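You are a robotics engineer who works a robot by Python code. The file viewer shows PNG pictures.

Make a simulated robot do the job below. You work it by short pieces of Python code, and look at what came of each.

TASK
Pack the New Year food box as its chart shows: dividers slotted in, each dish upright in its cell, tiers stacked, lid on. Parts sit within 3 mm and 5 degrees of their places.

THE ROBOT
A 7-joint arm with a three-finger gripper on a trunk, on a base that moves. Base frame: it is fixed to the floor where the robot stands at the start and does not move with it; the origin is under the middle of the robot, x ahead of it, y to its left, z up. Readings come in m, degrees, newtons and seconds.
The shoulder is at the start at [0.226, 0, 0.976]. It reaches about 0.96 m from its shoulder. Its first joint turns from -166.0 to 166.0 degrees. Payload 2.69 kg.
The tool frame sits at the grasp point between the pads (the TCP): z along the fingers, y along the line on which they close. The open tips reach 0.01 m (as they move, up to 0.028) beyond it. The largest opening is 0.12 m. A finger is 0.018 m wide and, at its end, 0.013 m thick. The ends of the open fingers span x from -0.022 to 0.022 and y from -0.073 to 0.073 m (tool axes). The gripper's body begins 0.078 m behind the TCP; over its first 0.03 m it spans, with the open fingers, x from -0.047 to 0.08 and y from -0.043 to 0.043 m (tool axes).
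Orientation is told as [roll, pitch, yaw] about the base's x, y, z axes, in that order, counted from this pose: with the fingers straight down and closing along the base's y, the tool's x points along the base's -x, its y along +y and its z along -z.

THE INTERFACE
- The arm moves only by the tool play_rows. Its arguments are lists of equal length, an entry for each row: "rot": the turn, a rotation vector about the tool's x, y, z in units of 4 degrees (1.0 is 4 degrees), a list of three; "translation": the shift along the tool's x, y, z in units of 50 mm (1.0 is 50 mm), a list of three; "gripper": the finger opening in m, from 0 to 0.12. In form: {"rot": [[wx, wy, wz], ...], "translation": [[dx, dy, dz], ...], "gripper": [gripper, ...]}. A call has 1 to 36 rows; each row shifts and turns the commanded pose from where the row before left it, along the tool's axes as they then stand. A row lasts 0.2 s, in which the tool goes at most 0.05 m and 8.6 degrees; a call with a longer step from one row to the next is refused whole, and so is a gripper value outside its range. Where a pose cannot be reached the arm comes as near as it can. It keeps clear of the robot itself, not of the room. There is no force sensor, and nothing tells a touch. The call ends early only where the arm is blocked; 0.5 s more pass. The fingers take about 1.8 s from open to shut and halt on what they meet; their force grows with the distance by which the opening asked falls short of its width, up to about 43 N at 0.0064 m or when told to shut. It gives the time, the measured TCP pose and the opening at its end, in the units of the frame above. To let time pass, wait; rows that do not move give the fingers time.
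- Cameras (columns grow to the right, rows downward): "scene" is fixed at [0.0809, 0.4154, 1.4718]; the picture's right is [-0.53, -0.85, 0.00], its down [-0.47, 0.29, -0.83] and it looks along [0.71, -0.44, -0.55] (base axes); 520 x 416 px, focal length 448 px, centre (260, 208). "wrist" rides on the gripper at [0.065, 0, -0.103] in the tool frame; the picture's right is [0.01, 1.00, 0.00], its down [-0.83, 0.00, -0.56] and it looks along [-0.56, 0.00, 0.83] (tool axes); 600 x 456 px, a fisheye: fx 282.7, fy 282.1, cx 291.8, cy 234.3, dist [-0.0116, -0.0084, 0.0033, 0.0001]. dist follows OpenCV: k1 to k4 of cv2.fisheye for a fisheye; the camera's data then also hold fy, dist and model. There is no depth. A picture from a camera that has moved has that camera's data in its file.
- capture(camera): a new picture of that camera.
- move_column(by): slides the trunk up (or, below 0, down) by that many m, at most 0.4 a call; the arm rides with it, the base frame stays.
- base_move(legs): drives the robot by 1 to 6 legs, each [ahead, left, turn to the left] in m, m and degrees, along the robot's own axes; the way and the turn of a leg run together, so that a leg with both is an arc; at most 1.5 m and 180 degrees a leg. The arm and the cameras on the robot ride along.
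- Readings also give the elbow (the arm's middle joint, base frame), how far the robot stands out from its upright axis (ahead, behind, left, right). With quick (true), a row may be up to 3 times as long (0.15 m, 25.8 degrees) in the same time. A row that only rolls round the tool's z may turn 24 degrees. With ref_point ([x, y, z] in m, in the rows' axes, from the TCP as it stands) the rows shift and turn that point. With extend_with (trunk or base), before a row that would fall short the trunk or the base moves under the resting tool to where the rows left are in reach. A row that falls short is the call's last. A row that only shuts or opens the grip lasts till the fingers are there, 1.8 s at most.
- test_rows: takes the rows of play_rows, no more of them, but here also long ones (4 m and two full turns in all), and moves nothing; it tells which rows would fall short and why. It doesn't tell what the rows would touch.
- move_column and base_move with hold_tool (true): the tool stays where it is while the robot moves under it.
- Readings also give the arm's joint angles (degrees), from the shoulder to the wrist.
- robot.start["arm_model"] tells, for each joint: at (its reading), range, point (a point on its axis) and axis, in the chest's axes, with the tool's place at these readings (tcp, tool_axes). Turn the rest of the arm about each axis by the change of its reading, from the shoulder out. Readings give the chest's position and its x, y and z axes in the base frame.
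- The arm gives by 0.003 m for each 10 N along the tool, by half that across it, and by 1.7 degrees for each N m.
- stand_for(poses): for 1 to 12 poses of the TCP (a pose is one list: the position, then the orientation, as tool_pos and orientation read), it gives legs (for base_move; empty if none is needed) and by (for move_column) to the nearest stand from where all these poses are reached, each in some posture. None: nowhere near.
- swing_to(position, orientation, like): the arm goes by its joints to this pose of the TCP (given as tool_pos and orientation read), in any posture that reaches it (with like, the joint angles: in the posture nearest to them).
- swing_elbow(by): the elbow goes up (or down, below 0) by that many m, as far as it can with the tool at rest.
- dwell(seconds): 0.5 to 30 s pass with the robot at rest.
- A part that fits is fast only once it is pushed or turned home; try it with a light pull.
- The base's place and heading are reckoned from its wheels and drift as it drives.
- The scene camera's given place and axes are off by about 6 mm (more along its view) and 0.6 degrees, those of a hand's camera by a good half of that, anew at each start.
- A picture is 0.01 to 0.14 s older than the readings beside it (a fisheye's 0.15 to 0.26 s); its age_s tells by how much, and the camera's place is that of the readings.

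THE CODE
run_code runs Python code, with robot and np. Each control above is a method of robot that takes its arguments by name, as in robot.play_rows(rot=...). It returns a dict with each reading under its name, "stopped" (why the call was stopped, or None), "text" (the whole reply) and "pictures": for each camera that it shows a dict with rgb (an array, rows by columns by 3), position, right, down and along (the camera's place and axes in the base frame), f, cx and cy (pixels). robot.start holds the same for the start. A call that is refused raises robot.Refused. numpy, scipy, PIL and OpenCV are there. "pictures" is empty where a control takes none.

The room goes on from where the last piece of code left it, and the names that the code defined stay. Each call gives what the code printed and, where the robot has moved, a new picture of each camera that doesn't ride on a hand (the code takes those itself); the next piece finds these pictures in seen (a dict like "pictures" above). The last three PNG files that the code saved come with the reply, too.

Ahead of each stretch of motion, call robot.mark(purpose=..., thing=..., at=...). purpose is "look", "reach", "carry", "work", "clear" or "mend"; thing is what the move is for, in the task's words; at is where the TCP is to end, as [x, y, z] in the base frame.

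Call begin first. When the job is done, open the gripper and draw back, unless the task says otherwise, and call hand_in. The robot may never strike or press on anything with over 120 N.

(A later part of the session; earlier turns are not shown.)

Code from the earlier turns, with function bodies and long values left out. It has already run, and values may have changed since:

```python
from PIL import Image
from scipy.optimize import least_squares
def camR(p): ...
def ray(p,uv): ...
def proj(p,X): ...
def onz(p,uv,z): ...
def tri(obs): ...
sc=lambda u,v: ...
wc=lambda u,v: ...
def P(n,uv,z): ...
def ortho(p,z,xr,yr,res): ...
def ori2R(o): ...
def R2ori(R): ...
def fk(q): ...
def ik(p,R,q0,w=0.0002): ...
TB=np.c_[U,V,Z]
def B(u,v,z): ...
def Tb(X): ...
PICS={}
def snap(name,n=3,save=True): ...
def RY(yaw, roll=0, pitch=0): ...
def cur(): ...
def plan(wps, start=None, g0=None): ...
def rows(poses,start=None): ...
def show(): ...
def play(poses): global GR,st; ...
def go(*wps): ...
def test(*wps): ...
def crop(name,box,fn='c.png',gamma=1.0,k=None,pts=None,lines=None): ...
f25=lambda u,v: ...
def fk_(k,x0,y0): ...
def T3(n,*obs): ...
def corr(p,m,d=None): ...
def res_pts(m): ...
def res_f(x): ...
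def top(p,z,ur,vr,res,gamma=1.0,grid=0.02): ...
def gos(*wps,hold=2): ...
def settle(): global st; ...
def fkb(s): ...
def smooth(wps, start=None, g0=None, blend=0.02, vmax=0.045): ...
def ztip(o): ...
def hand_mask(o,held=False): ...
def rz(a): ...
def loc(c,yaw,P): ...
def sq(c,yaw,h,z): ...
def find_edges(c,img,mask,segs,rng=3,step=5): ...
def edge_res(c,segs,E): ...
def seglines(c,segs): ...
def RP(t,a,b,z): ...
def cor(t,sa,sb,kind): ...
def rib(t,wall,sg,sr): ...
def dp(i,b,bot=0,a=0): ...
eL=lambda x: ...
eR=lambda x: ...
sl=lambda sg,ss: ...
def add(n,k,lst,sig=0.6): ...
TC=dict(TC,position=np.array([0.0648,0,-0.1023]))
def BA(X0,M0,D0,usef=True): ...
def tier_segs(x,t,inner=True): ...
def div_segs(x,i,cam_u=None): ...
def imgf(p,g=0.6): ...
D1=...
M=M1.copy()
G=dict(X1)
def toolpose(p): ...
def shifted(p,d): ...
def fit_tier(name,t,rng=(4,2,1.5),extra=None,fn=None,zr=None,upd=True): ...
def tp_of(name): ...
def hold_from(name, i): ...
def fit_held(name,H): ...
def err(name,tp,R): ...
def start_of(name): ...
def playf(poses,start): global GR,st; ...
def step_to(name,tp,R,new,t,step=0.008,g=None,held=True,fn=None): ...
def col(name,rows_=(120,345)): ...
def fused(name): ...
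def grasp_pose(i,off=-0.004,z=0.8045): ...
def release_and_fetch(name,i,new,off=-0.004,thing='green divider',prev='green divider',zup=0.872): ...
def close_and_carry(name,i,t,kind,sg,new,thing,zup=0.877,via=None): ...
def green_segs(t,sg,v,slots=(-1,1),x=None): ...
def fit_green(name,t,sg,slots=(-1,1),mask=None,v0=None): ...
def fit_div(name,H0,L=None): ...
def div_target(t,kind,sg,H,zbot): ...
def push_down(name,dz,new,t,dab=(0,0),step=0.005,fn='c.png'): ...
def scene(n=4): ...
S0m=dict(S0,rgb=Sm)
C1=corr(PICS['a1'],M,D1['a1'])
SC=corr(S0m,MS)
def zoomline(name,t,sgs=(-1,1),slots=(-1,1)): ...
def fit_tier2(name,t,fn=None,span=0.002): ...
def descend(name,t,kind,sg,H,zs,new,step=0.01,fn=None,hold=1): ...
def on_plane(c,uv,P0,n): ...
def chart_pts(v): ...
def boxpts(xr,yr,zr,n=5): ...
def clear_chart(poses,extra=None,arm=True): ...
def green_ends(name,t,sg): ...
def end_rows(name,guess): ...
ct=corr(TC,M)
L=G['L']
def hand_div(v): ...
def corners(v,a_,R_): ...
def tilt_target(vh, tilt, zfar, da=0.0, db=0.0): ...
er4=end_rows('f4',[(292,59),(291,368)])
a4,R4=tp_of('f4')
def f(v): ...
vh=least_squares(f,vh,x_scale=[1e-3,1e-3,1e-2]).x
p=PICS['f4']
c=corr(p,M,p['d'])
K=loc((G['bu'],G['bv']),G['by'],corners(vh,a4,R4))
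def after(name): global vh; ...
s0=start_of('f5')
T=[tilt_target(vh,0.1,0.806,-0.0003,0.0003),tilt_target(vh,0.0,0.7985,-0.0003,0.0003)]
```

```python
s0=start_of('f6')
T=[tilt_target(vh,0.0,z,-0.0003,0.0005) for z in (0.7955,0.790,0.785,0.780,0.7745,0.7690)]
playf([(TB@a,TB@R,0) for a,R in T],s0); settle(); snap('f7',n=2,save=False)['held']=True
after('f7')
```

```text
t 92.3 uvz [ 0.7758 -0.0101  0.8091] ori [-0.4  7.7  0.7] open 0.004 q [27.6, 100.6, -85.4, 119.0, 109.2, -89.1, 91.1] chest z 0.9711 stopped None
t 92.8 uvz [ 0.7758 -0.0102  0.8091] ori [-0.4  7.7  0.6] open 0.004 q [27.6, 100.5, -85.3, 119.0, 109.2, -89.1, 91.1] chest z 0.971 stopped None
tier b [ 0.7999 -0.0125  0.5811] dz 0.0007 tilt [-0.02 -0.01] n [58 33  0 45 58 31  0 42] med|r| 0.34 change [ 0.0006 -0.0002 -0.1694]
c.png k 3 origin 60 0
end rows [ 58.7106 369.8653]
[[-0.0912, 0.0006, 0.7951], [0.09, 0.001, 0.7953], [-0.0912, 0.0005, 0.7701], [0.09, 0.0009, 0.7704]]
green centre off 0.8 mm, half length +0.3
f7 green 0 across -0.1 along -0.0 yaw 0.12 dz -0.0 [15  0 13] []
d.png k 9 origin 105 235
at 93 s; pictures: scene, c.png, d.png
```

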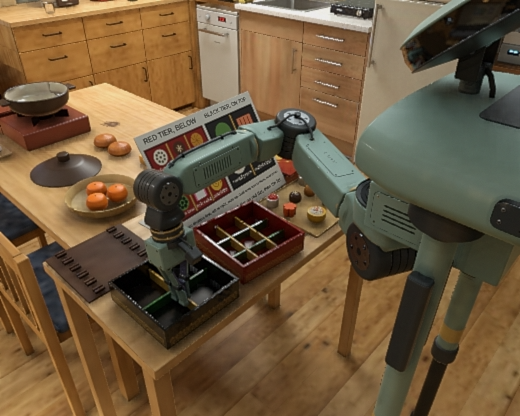

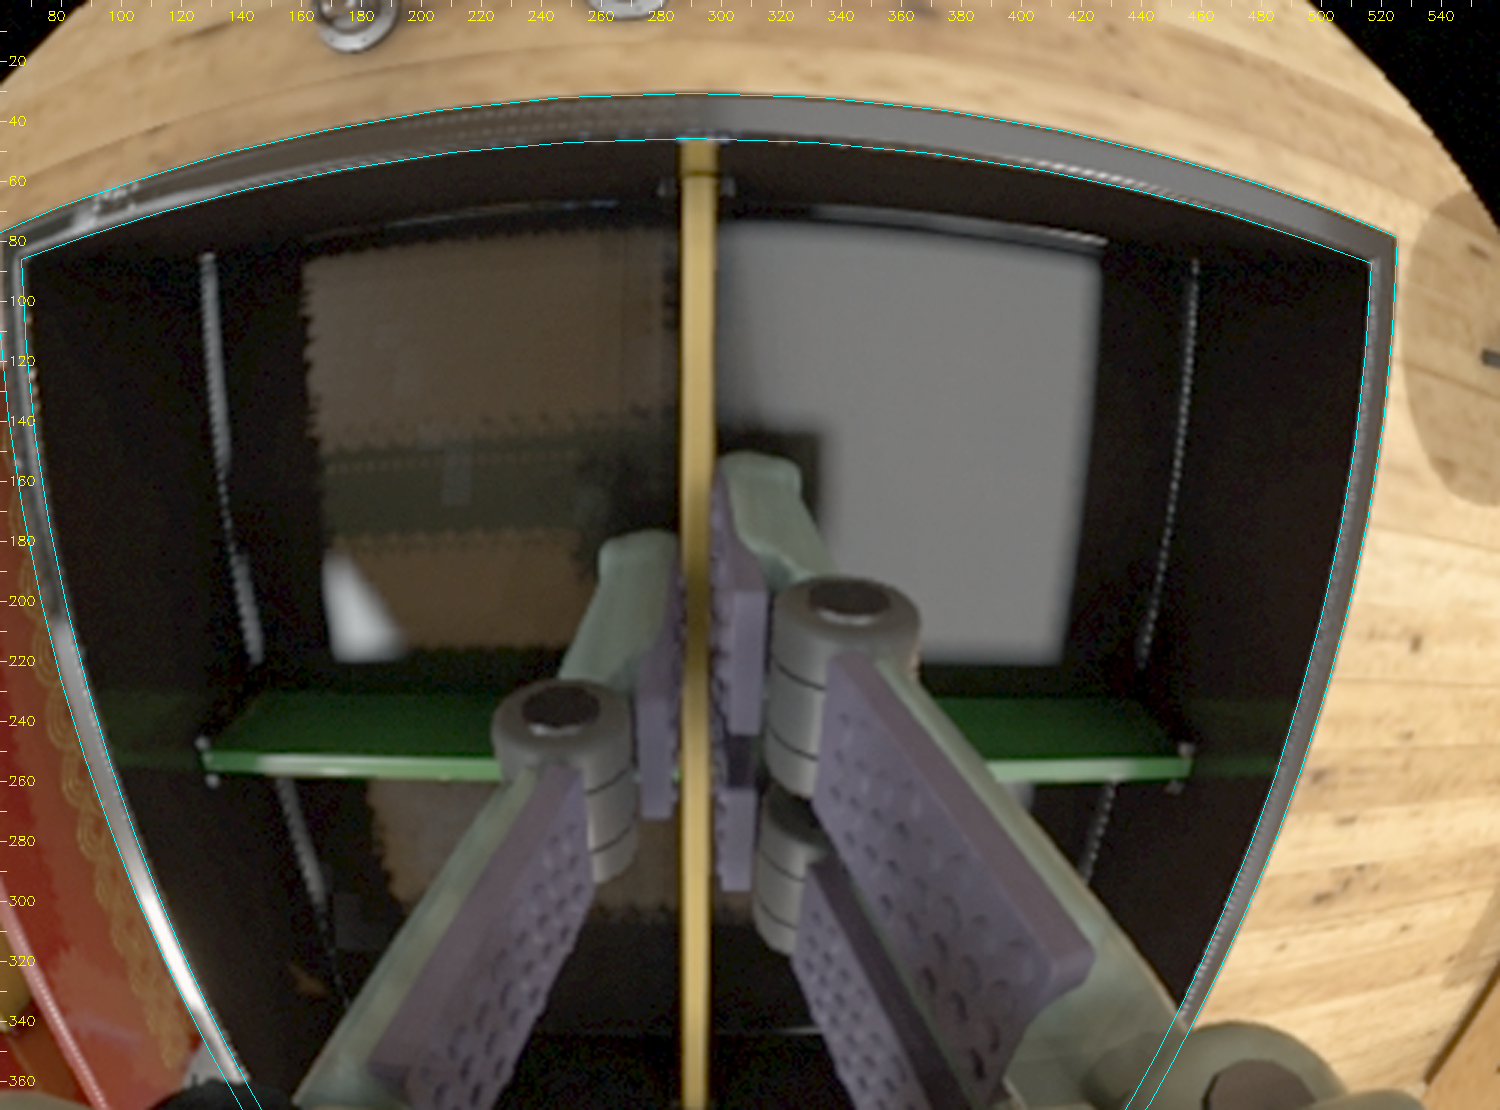

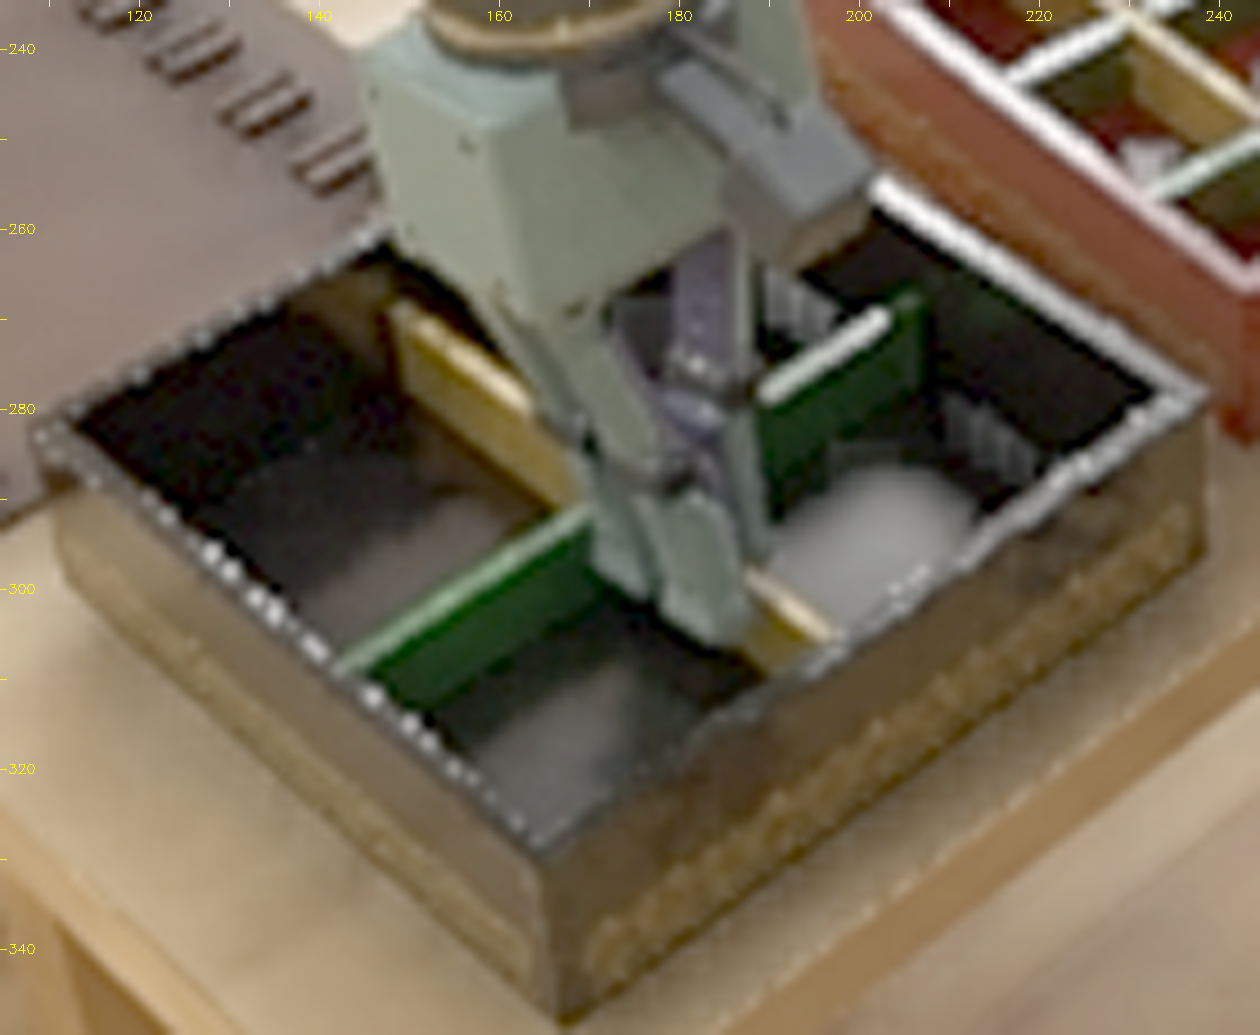

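```python
Image.fromarray(top(C1,0.788,(0.69,0.97),(-0.74,-0.38),0.00025,0.8)).save('c.png')
crop('a1',(110,150,360,300),'d.png',0.8,k=6)
crop(S0m,(255,155,385,240),'e.png',0.8,k=11)
```

```text
d.png k 6 origin 110 150
e.png k 11 origin 255 155
at 93 s; pictures: c.png, d.png, e.png
```

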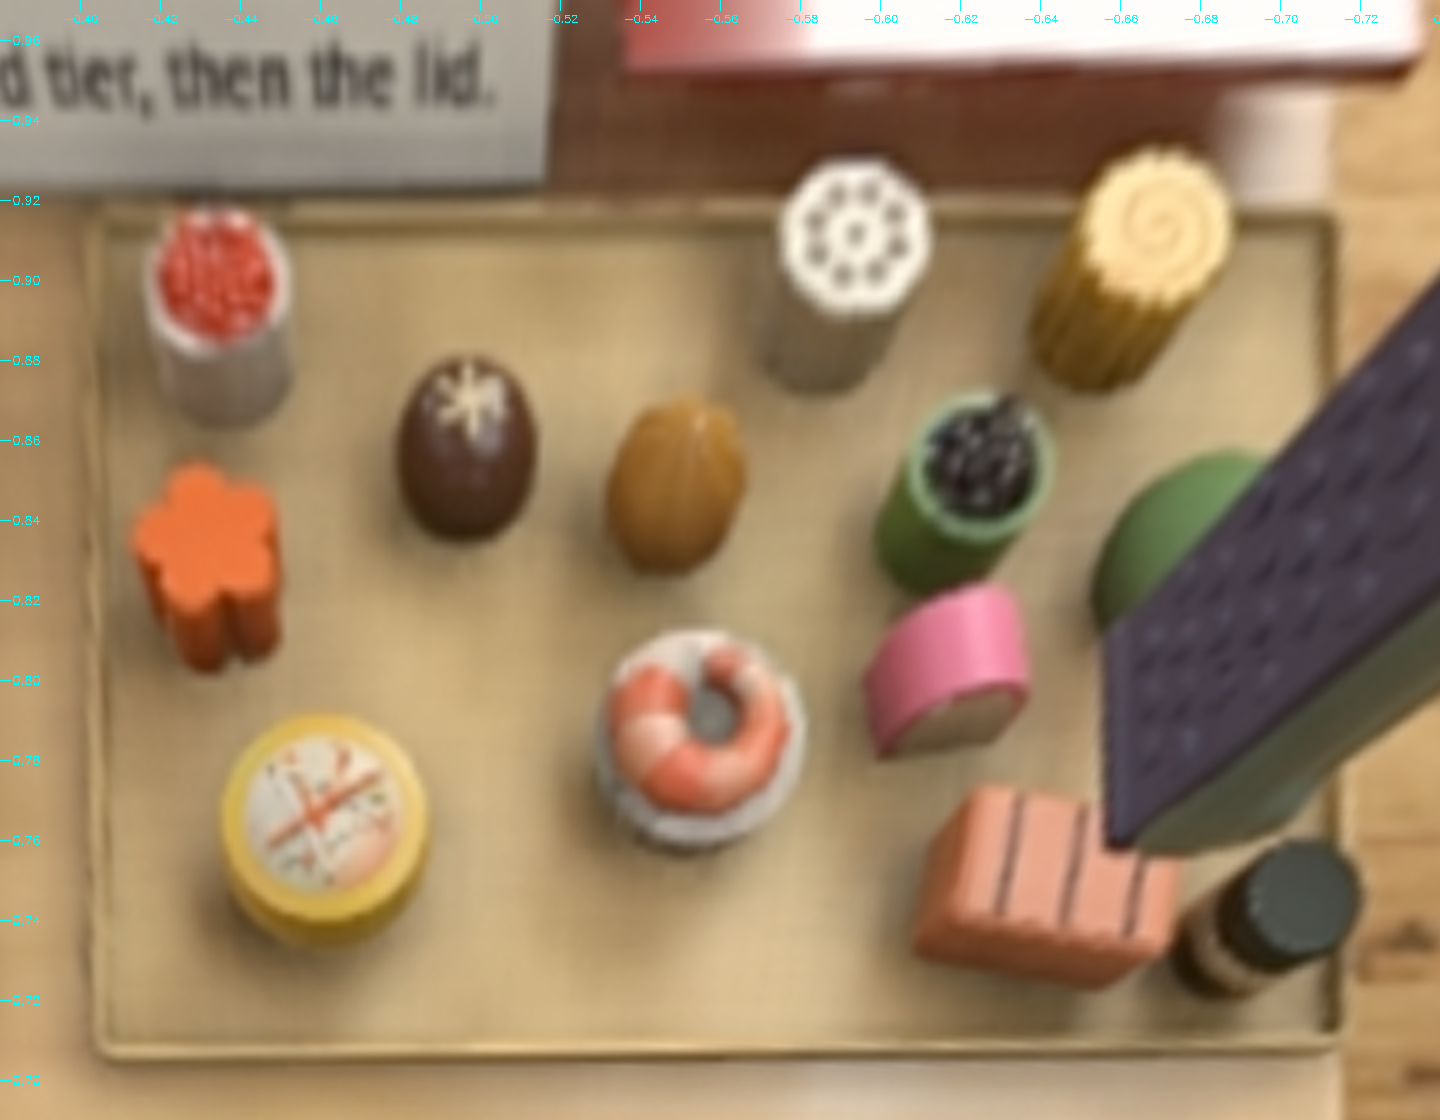

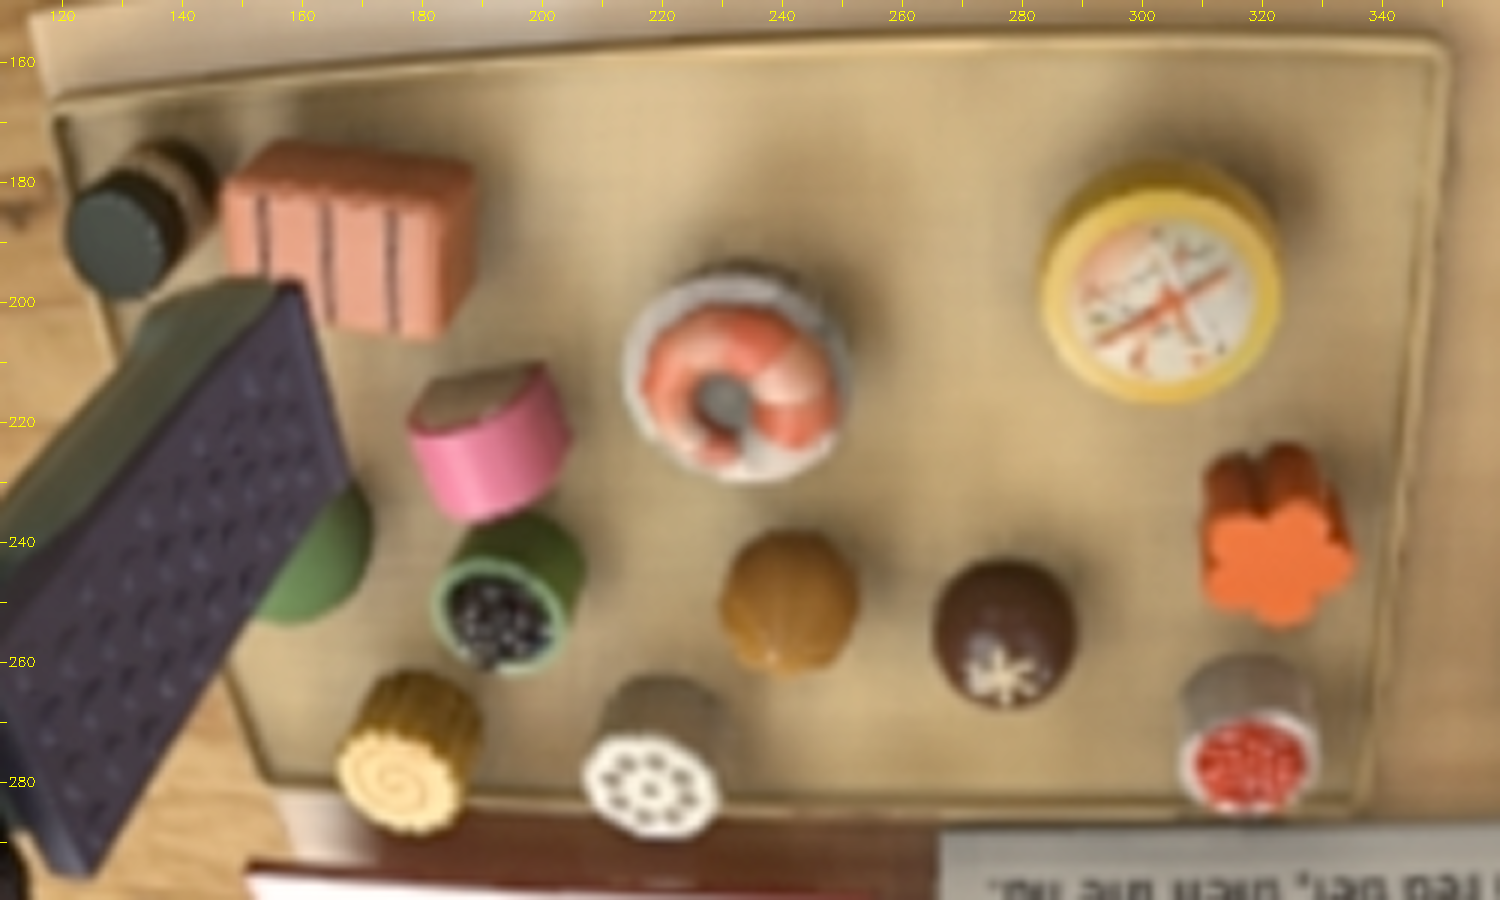

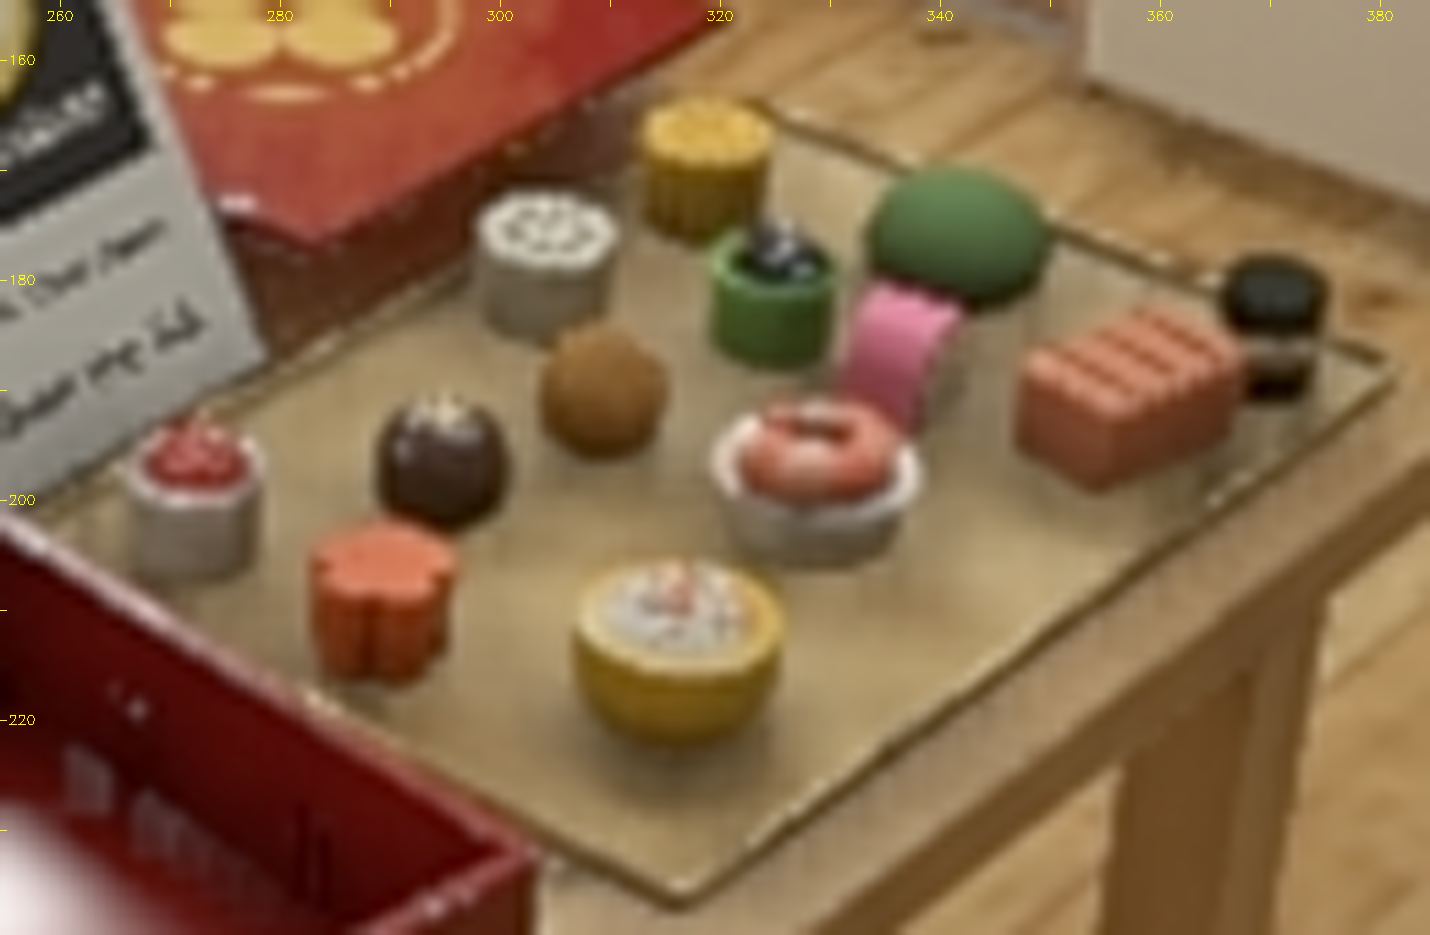

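```python
ct=corr(TC,M)
def onx(uv,x):
    d=ray(ct,uv); return ct['position']+d*((x-ct['position'][0])/d[:,0])[:,None]
crop('f1',(190,140,400,300),'c.png',0.7,k=7)
print('open',PICS['f1']['open'])
for x in (0.009,0.005):
    print(x,np.round(onx([(270,177),(262,176),(246,179),(243,183),(242,192),(234,208),(226,222),(200,238),(221,235),(243,235)],x)*1e3,1).tolist())
kk=fk_(11,255,155); k6=fk_(6,110,150)
for n,a,s in [('roe',(1250,760),(195,468)),('carrot',(1278,562),(385,560)),('citron',(1162,288),(680,615)),('mush top',(1003,678),(440,410)),('chest top',(775,658),(603,330)),('lotus',(650,788),(547,231)),('omel',(400,783),(708,133)),('bean',(503,617),(773,266)),('prawn',(737,378),(817,468)),('kelp',(122,245),(1273,285))]:
    X,r=tri([(C1,np.array(k6(*a))),(SC,np.array(kk(*s)))]); print(n,Tb(X),r)
crop('d4',(40,170,160,320),'d.png',0.8,k=8)
```

```text
c.png k 7 origin 190 140
open 0.0208
0.009 [[9.0, -10.7, 27.8], [9.0, -14.7, 29.2], [9.0, -22.1, 25.8], [9.0, -22.8, 21.0], [9.0, -21.7, 11.2], [9.0, -22.6, -3.2], [9.0, -23.7, -13.6], [9.0, -30.8, -23.6], [9.0, -23.8, -21.8], [9.0, -16.3, -21.8]]
0.005 [[5.0, -11.6, 37.6], [5.0, -15.9, 39.1], [5.0, -23.8, 35.4], [5.0, -24.5, 30.3], [5.0, -23.4, 19.7], [5.0, -24.4, 4.2], [5.0, -25.6, -7.0], [5.0, -33.1, -17.9], [5.0, -25.7, -15.9], [5.0, -17.6, -15.9]]
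roe [ 0.8989 -0.4341  0.7885] [array([0. , 0.5]), array([0.2, 0.2])]
carrot [ 0.833  -0.4318  0.7916] [array([0.1, 0.4]), array([0.1, 0.2])]
citron [ 0.7617 -0.4607  0.7938] [array([0.3, 1.1]), array([0.4, 0.3])]
mush top [ 0.8689 -0.497   0.7911] [array([0. , 0.5]), array([0.2, 0.2])]
chest top [ 0.8583 -0.5519  0.7967] [array([0. , 0.3]), array([0.1, 0.1])]
lotus [ 0.9098 -0.5933  0.7897] [array([0. , 0.3]), array([0.1, 0.1])]
omel [ 0.9084 -0.6653  0.7932] [array([0. , 0.2]), array([0.1, 0.1])]
bean [ 0.8537 -0.6235  0.7883] [array([0.1, 0.4]), array([0.1, 0.1])]
prawn [ 0.789  -0.5559  0.7816] [array([0.1, 0.3]), array([0.1, 0.1])]
kelp [ 0.7413 -0.6967  0.7976] [array([-0.1, -0.1]), array([-0.1, -0. ])]
d.png k 8 origin 40 170
at 93 s; pictures: c.png, d.png
```

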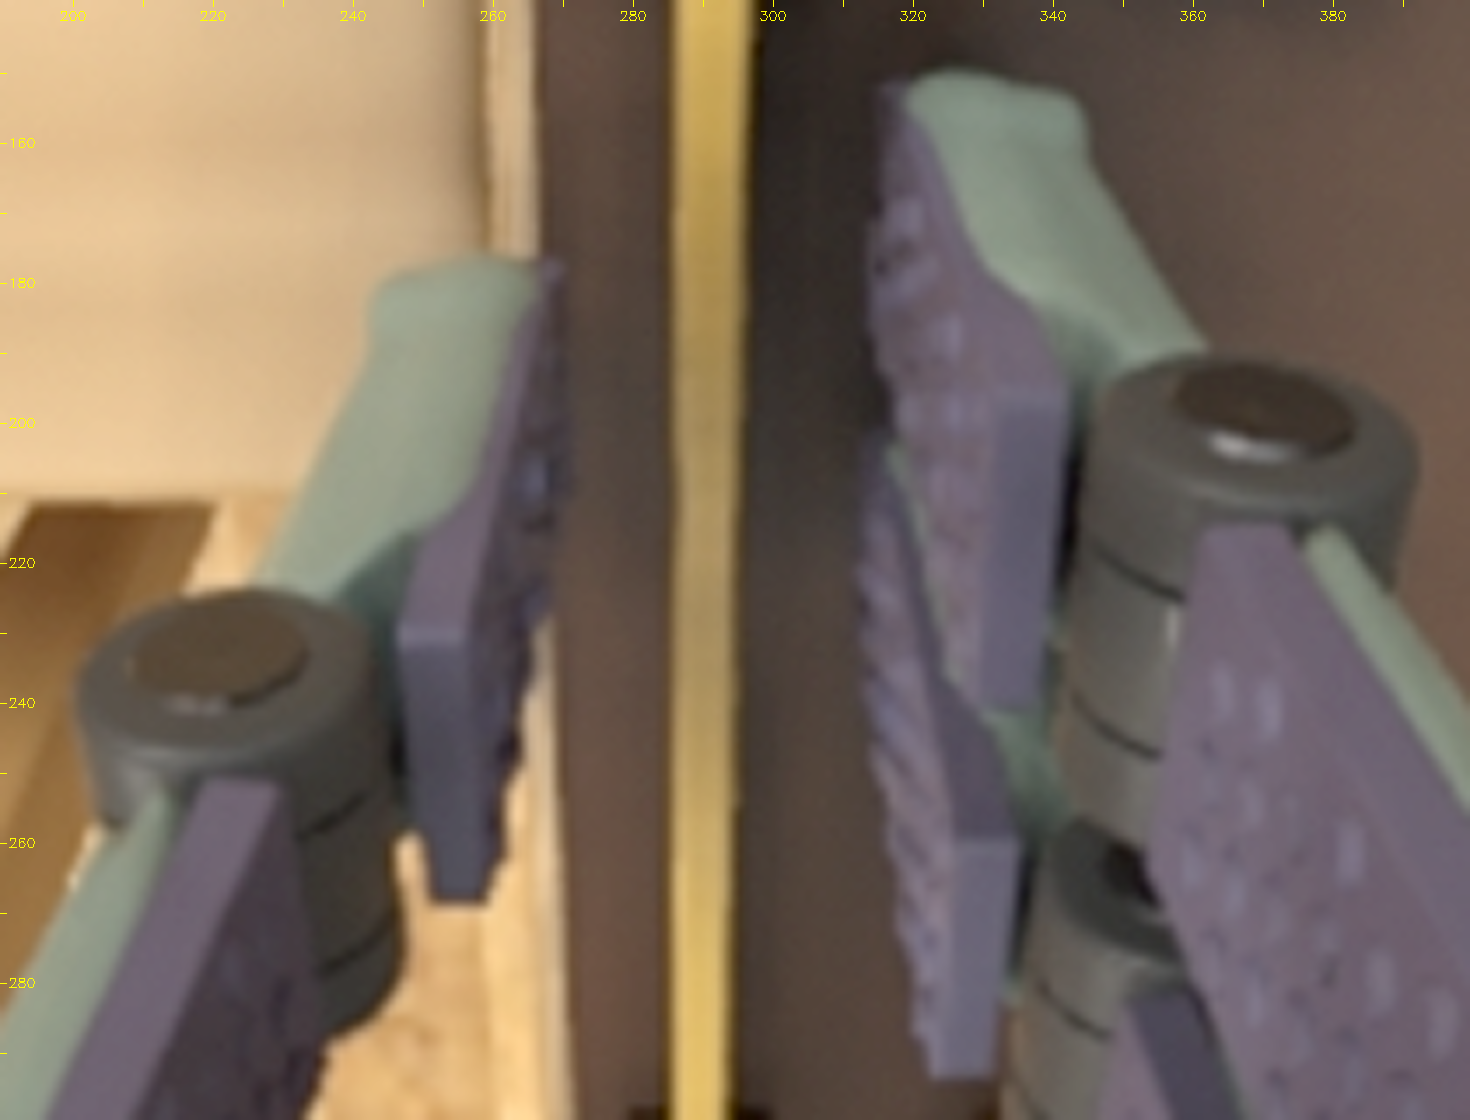

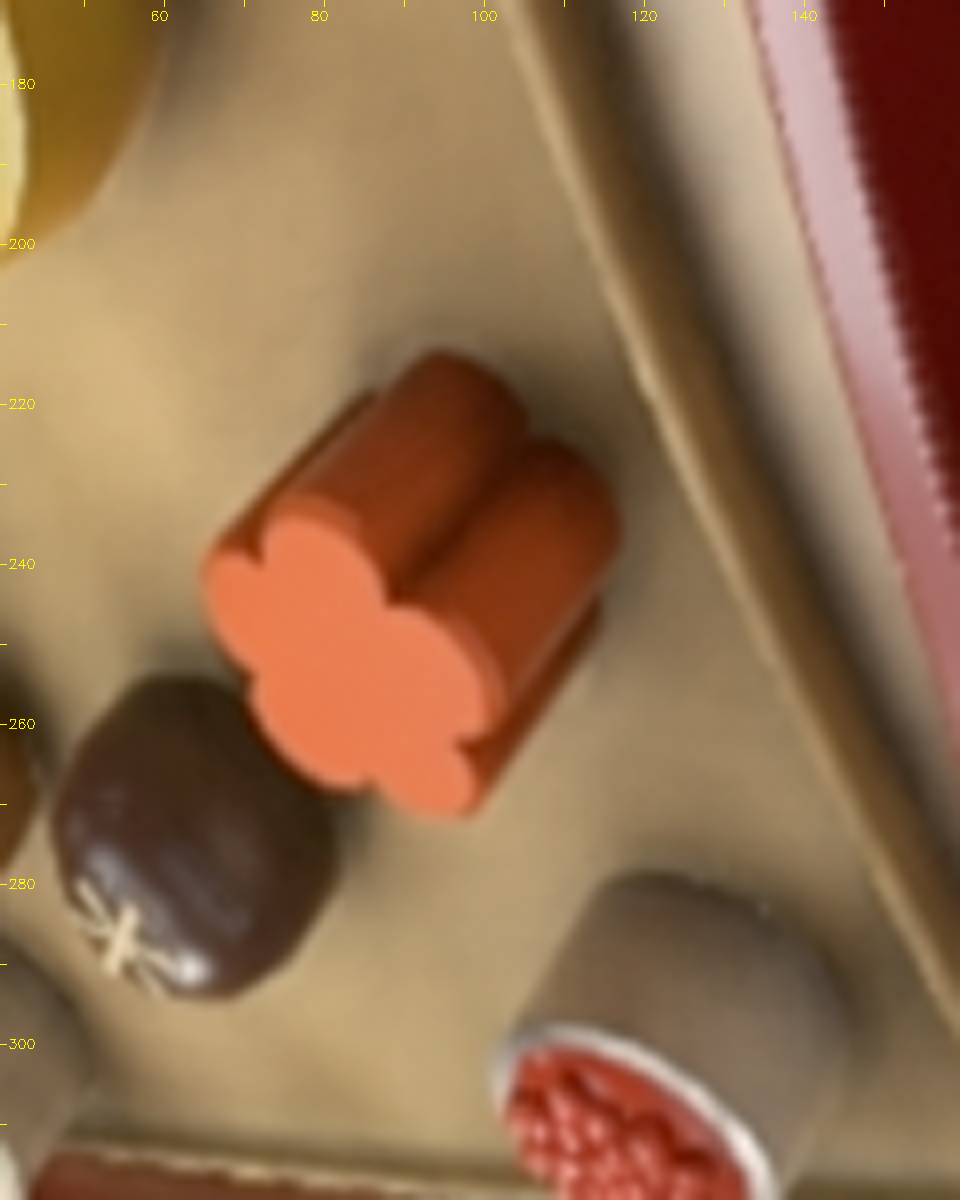

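```python
G['bu'],G['bv'],G['by']=0.7999,-0.0123,0.65
s0=fused('f7'); p,R=s0
robot.mark(purpose='clear',thing='gold divider',at=[p[0],p[1],0.868]); playf([(p,R,0.02)],s0)
tgt=B(0.762,-0.461,0.85)
robot.mark(purpose='reach',thing='stuffed citron',at=tgt.tolist())
P_=smooth([(p-R[:,2]*0.062,R,0.02),(B(0.765,-0.40,0.872),RY(0),0.064),(tgt,RY(0),0.068)],s0,blend=0.02); clear_chart(P_,arm=False)
print(robot.test_rows(**rows(P_,s0))['text'])
playf(P_,s0); settle(); snap('g1');
```

```text
t 93.3 uvz [ 0.7768 -0.0114  0.8075] ori [-0.4  7.7  0.6] open 0.0199 q [27.7, 100.5, -85.5, 119.0, 109.1, -89.0, 91.1] chest z 0.971 stopped None
chart gap: hand 0.140 
every row is in reach
t 96.5 uvz [ 0.7601 -0.4622  0.8467] ori [ 0.2 -0.1  0. ] open 0.0676 q [100.4, 97.1, -76.8, 125.7, 103.7, -96.2, 27.3] chest z 0.9804 stopped None
t 97.0 uvz [ 0.7602 -0.462   0.8468] ori [ 0.2 -0.1  0. ] open 0.0676 q [100.3, 97.1, -76.7, 125.7, 103.7, -96.2, 27.3] chest z 0.9804 stopped None
at 97 s; pictures: scene, w.png
```

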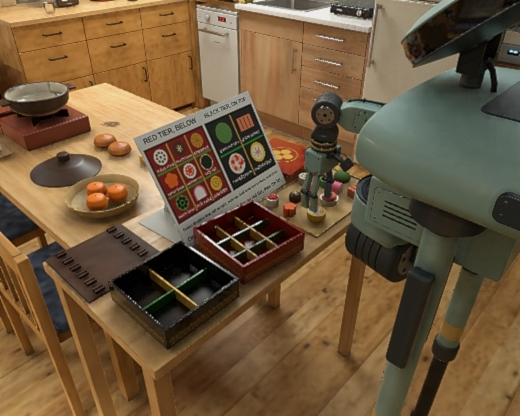

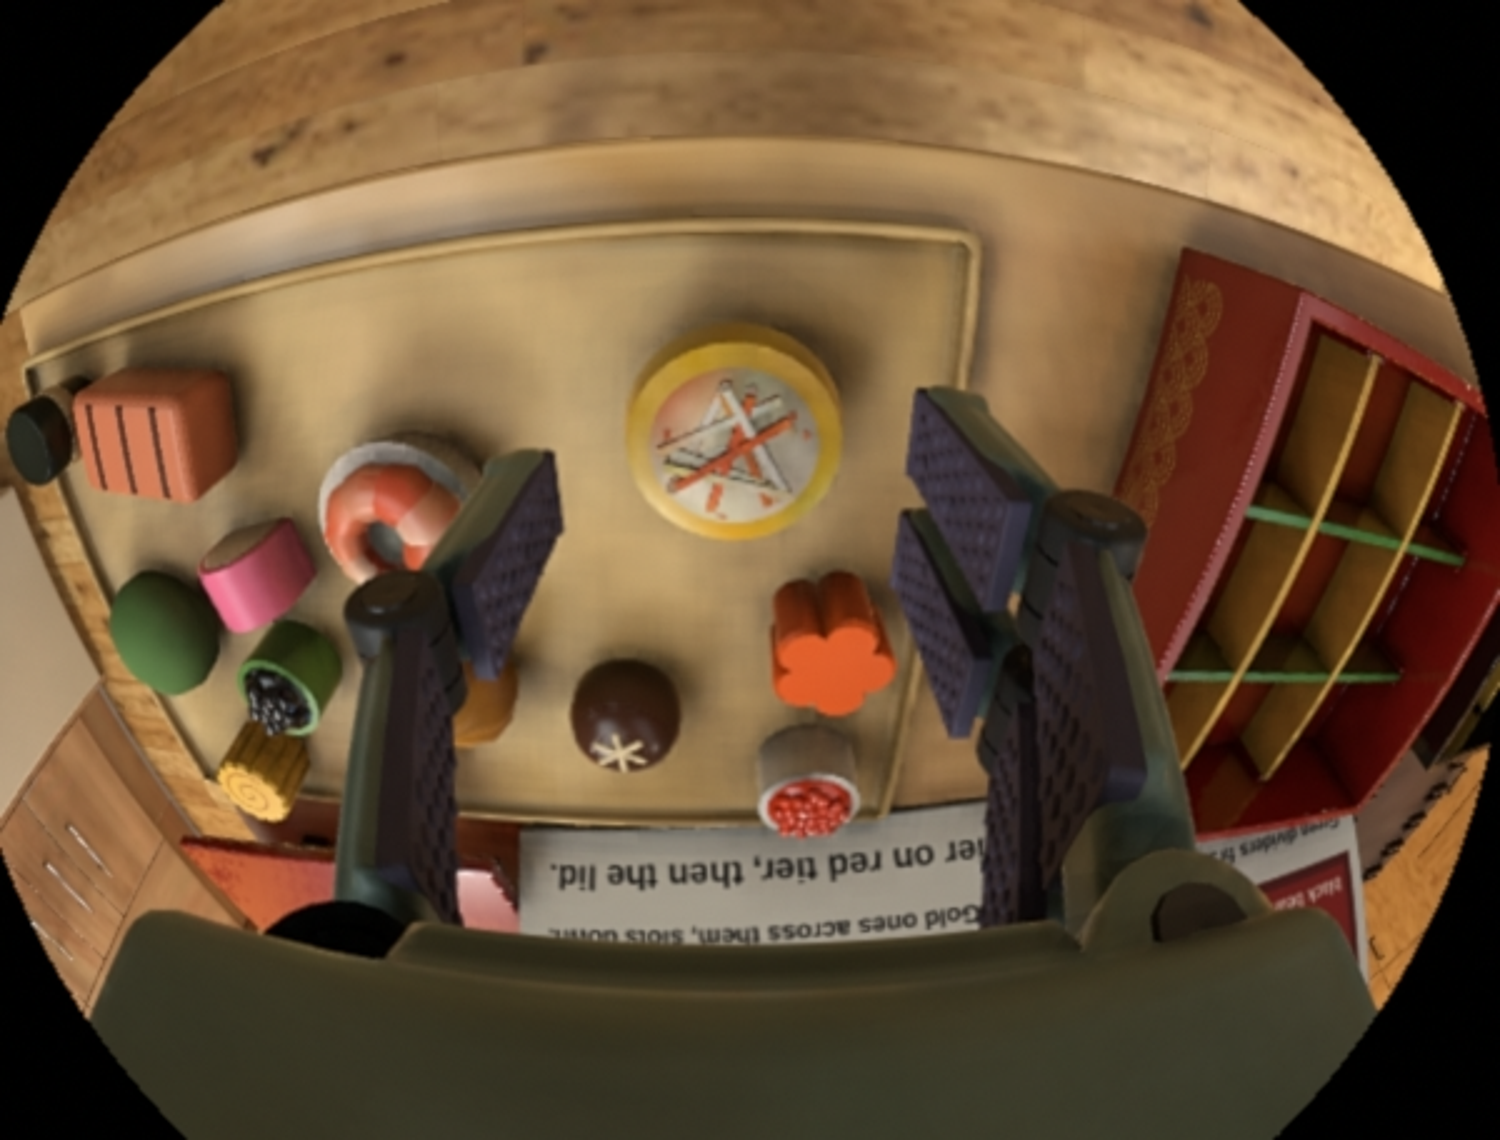

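```python
PICS['a1']['d']=D1['a1']; PICS['a2']['d']=D1['a2']
def cam(n): p=PICS[n]; return corr(p,M,p.get('d'))
def circ_segs(u,v,z,r,a0=0,a1=360,n=16):
    t=np.radians(np.linspace(a0,a1,n+1)); k=1/np.cos((t[1]-t[0])/2)**0.66
    K=np.c_[u+r*k*np.cos(t),v+r*k*np.sin(t),np.full(n+1,z)]; return [(K[i],K[i+1]) for i in range(n)]
def fit_circ(names,x0,rngs=(3,2,1.5),fixz=None,fixr=None,arc=None,quiet=False):
    x=np.array(x0,float); MK={n:hand_mask(PICS[n]['open'],PICS[n].get('held',False)) for n in names}; IM={n:imgf(PICS[n],0.8) for n in names}; CC={n:cam(n) for n in names}
    def sg(x,n):
        if arc is None: return circ_segs(*x)
        o=Tb(CC[n]['position']); a=np.degrees(np.arctan2(o[1]-x0[1],o[0]-x0[0])); return circ_segs(*x,a-arc,a+arc,8)
    for r_ in rngs:
        E={n:find_edges(CC[n],IM[n],MK[n],sg(x,n),rng=r_,step=6) for n in names}
        def f(x): return np.concatenate([edge_res(CC[n],sg(x,n),E[n])/0.5 for n in names]+[[(x[2]-(fixz or x0[2]))/(1e-5 if fixz else 0.004),(x[3]-(fixr or x0[3]))/(1e-5 if fixr else 0.003)]]+([[(x[0]-x0[0])/1e-5,(x[1]-x0[1])/1e-5]] if arc else []))
        x=least_squares(f,x,x_scale=1e-3,loss='soft_l1' if not(fixz or fixr or arc) else 'linear').x
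    if not quiet: print(x.round(4),'D %.1f'%(x[3]*2e3),[(n,len(E[n]),np.median(np.abs(edge_res(CC[n],sg(x,n),E[n]))).round(2)) for n in names if len(E[n])])
    return x
DI={}
for n,x0,ns in [('citron',(0.762,-0.461,0.790,0.0255),['a1','a2','g1']),('roe',(0.899,-0.434,0.788,0.018),['a1','g1','d2','d3']),('lotus',(0.910,-0.5933,0.789,0.0185),['a1','a2']),('omelette',(0.9084,-0.6653,0.793,0.0178),['a1','a2','g1']),('bean',(0.8537,-0.6235,0.788,0.018),['a1','a2','g1']),('prawn',(0.789,-0.556,0.7816,0.026),['a1','a2','g1']),('kelp',(0.7413,-0.6967,0.7976,0.014),['a1','g1'])]:
    print(n,end=' '); DI[n]=fit_circ(ns,x0)
for n,ns in [('lotus',['a1','a2']),('roe',['a1','g1','d3']),('bean',['a1','g1']),('omelette',['a1'])]:
    print(n,'bottom',end=' '); x=DI[n].copy(); x[2]=0.763; fit_circ(ns,x,fixr=x[3],arc=55)
crop('g1',(0,110,380,350),'c.png',0.8,k=4,lines=sum([seglines(cam('g1'),circ_segs(*x)) for x in DI.values()],[]))
crop('a1',(110,150,360,300),'d.png',0.8,k=6,lines=sum([seglines(cam('a1'),circ_segs(*x)) for x in DI.values()],[]))
```

```text
citron [ 0.7623 -0.4613  0.7917  0.0257] D 51.4 [('a1', 38, np.float64(0.76)), ('a2', 40, np.float64(0.44)), ('g1', 36, np.float64(0.84))]
roe [ 0.8995 -0.4324  0.7888  0.0167] D 33.3 [('a1', 48, np.float64(0.64)), ('g1', 45, np.float64(0.29)), ('d2', 46, np.float64(0.49)), ('d3', 46, np.float64(0.55))]
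lotus [ 0.9093 -0.5933  0.7896  0.0185] D 37.0 [('a1', 48, np.float64(0.11)), ('a2', 41, np.float64(0.17))]
omelette [ 0.9102 -0.6669  0.7917  0.0178] D 35.6 [('a1', 48, np.float64(0.18)), ('a2', 48, np.float64(0.23)), ('g1', 25, np.float64(1.04))]
bean [ 0.8505 -0.6207  0.7921  0.0158] D 31.5 [('a1', 44, np.float64(0.41)), ('a2', 46, np.float64(0.47)), ('g1', 27, np.float64(0.45))]
prawn [ 0.7901 -0.5564  0.7825  0.0266] D 53.1 [('a1', 46, np.float64(0.37)), ('a2', 47, np.float64(0.6)), ('g1', 22, np.float64(0.55))]
kelp [ 0.7423 -0.6973  0.8003  0.0147] D 29.4 [('a1', 26, np.float64(0.25)), ('g1', 28, np.float64(0.31))]
lotus bottom [ 0.9093 -0.5933  0.7626  0.0185] D 37.0 [('a1', 24, np.float64(0.34)), ('a2', 22, np.float64(0.15))]
roe bottom [ 0.8995 -0.4324  0.7636  0.0167] D 33.3 [('a1', 24, np.float64(0.66)), ('g1', 24, np.float64(0.54)), ('d3', 22, np.float64(0.77))]
bean bottom [ 0.8505 -0.6207  0.768   0.0158] D 31.5 [('a1', 24, np.float64(0.31)), ('g1', 2, np.float64(0.79))]
omelette bottom [ 0.9102 -0.6669  0.7629  0.0178] D 35.6 [('a1', 24, np.float64(0.03))]
c.png k 4 origin 0 110
d.png k 6 origin 110 150
at 97 s; pictures: c.png, d.png
```

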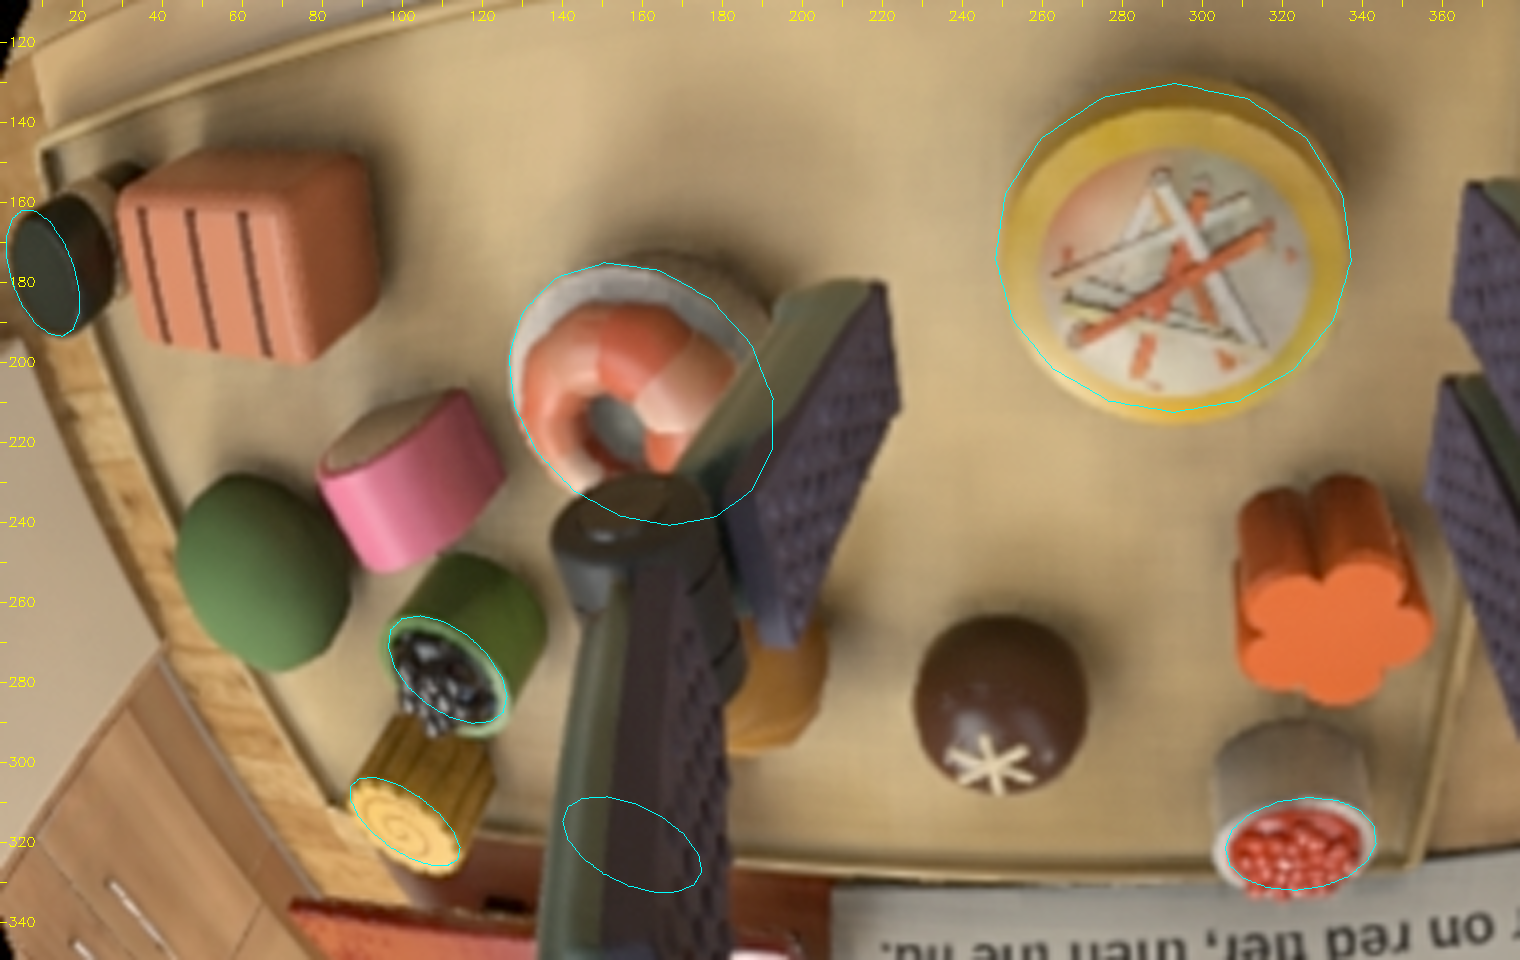

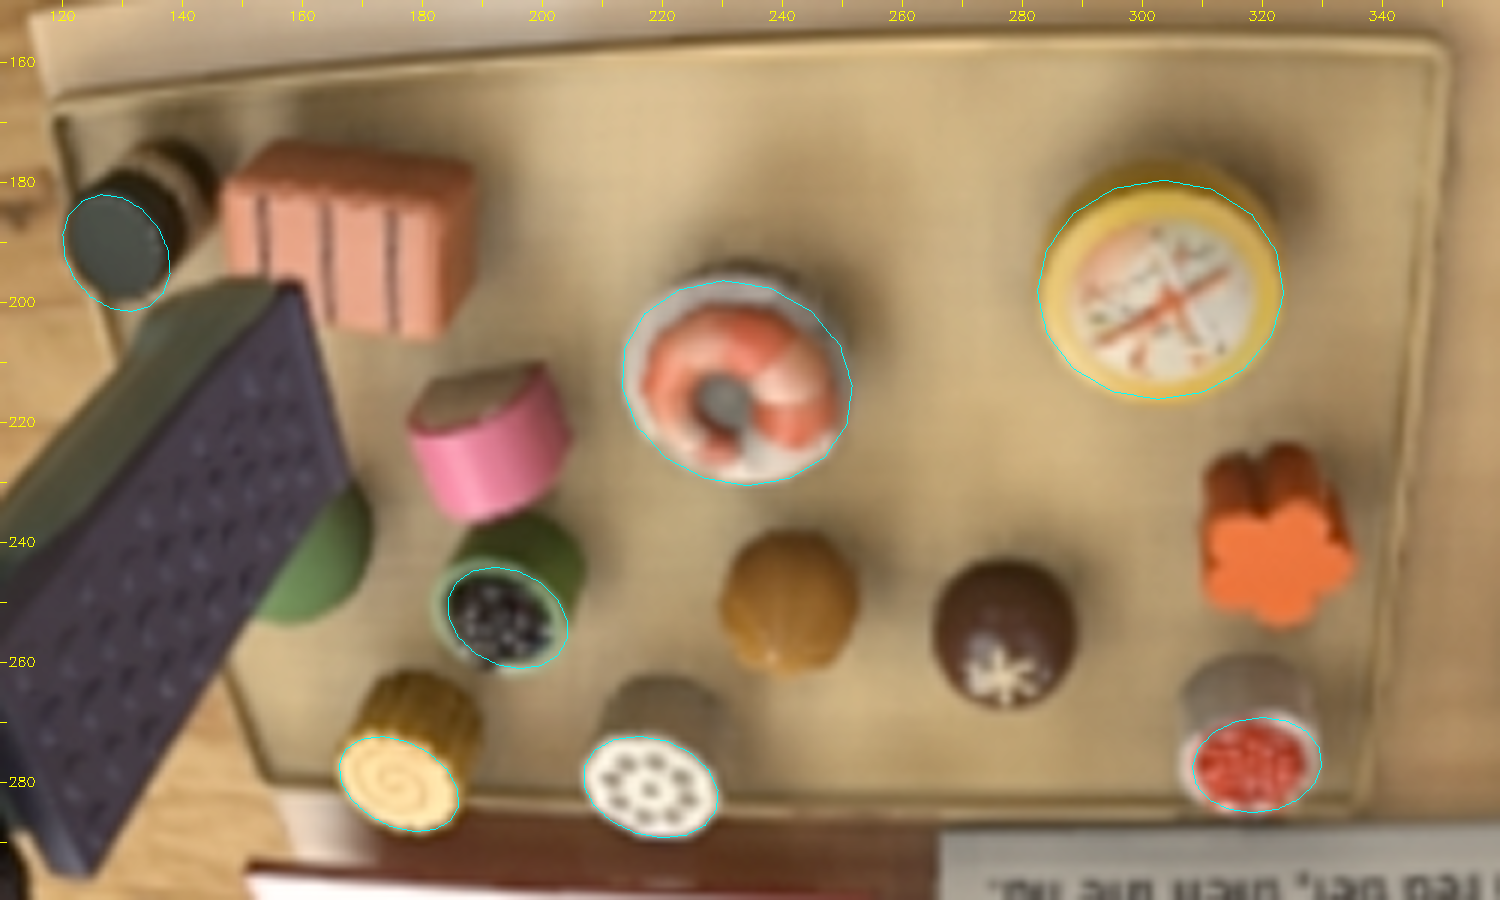

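```python
def click_circle(obs,x0,fixz=None):
    def f(x):
        out=[]
        for n,uv in obs:
            X=Tb(onz(cam(n),uv,x[2])); out.append((np.hypot(X[:,0]-x[0],X[:,1]-x[1])-x[3])/0.0005)
        return np.r_[np.concatenate(out),(x[2]-(fixz or x0[2]))/(1e-5 if fixz else 0.003)]
    r=least_squares(f,x0,x_scale=1e-3); print(r.x.round(4),'D %.1f'%(r.x[3]*2e3),'rms %.1f mm'%(np.sqrt(np.mean(r.fun**2))*.5)); return r.x
kg=fk_(4,0,110)
o1=('a1',[k6(*q) for q in [(1040,290),(1283,288),(1162,188),(1162,405)]]); o2=('g1',[kg(*q) for q in [(1000,265),(1348,265),(1175,107),(1175,426)]])
x=click_circle([o1,o2],[0.762,-0.461,0.792,0.0255]); click_circle([o1],x,0.793); xc=click_circle([o2],x,0.793)
ZTRAY=0.7628
def reach_down(name,uv,ztips,yaw,opening,new,thing):
    s0=start_of(name); tgt=B(uv[0],uv[1],ztips+ztip(opening)); robot.mark(purpose='reach',thing=thing,at=tgt.tolist())
    up=np.r_[tgt[:2],max(tgt[2]+0.022,min(s0[0][2]-0.008,tgt[2]+0.04))]
    playf(plan([(up,RY(yaw),opening,0.02),(tgt,RY(yaw),opening,0.015)],s0),s0); settle(); snap(new,n=2)
reach_down('g1',xc[:2],0.7755,0,0.068,'g2','stuffed citron')
```

```text
[ 0.7659 -0.461   0.789   0.026 ] D 52.1 rms 0.4 mm
[ 0.7633 -0.461   0.793   0.0257] D 51.4 rms 0.0 mm
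[ 0.7647 -0.4611  0.793   0.0254] D 50.8 rms 0.0 mm
t 98.2 uvz [ 0.7633 -0.46    0.7965] ori [ 0.2 -0.1  0. ] open 0.0676 q [99.9, 94.5, -83.0, 127.0, 97.9, -92.6, 27.8] chest z 0.9771 stopped None
t 98.7 uvz [ 0.7633 -0.4601  0.7964] ori [ 0.2 -0.1  0. ] open 0.0676 q [99.9, 94.5, -83.0, 127.0, 97.9, -92.6, 27.9] chest z 0.9771 stopped None
at 99 s; pictures: scene, w.png
```

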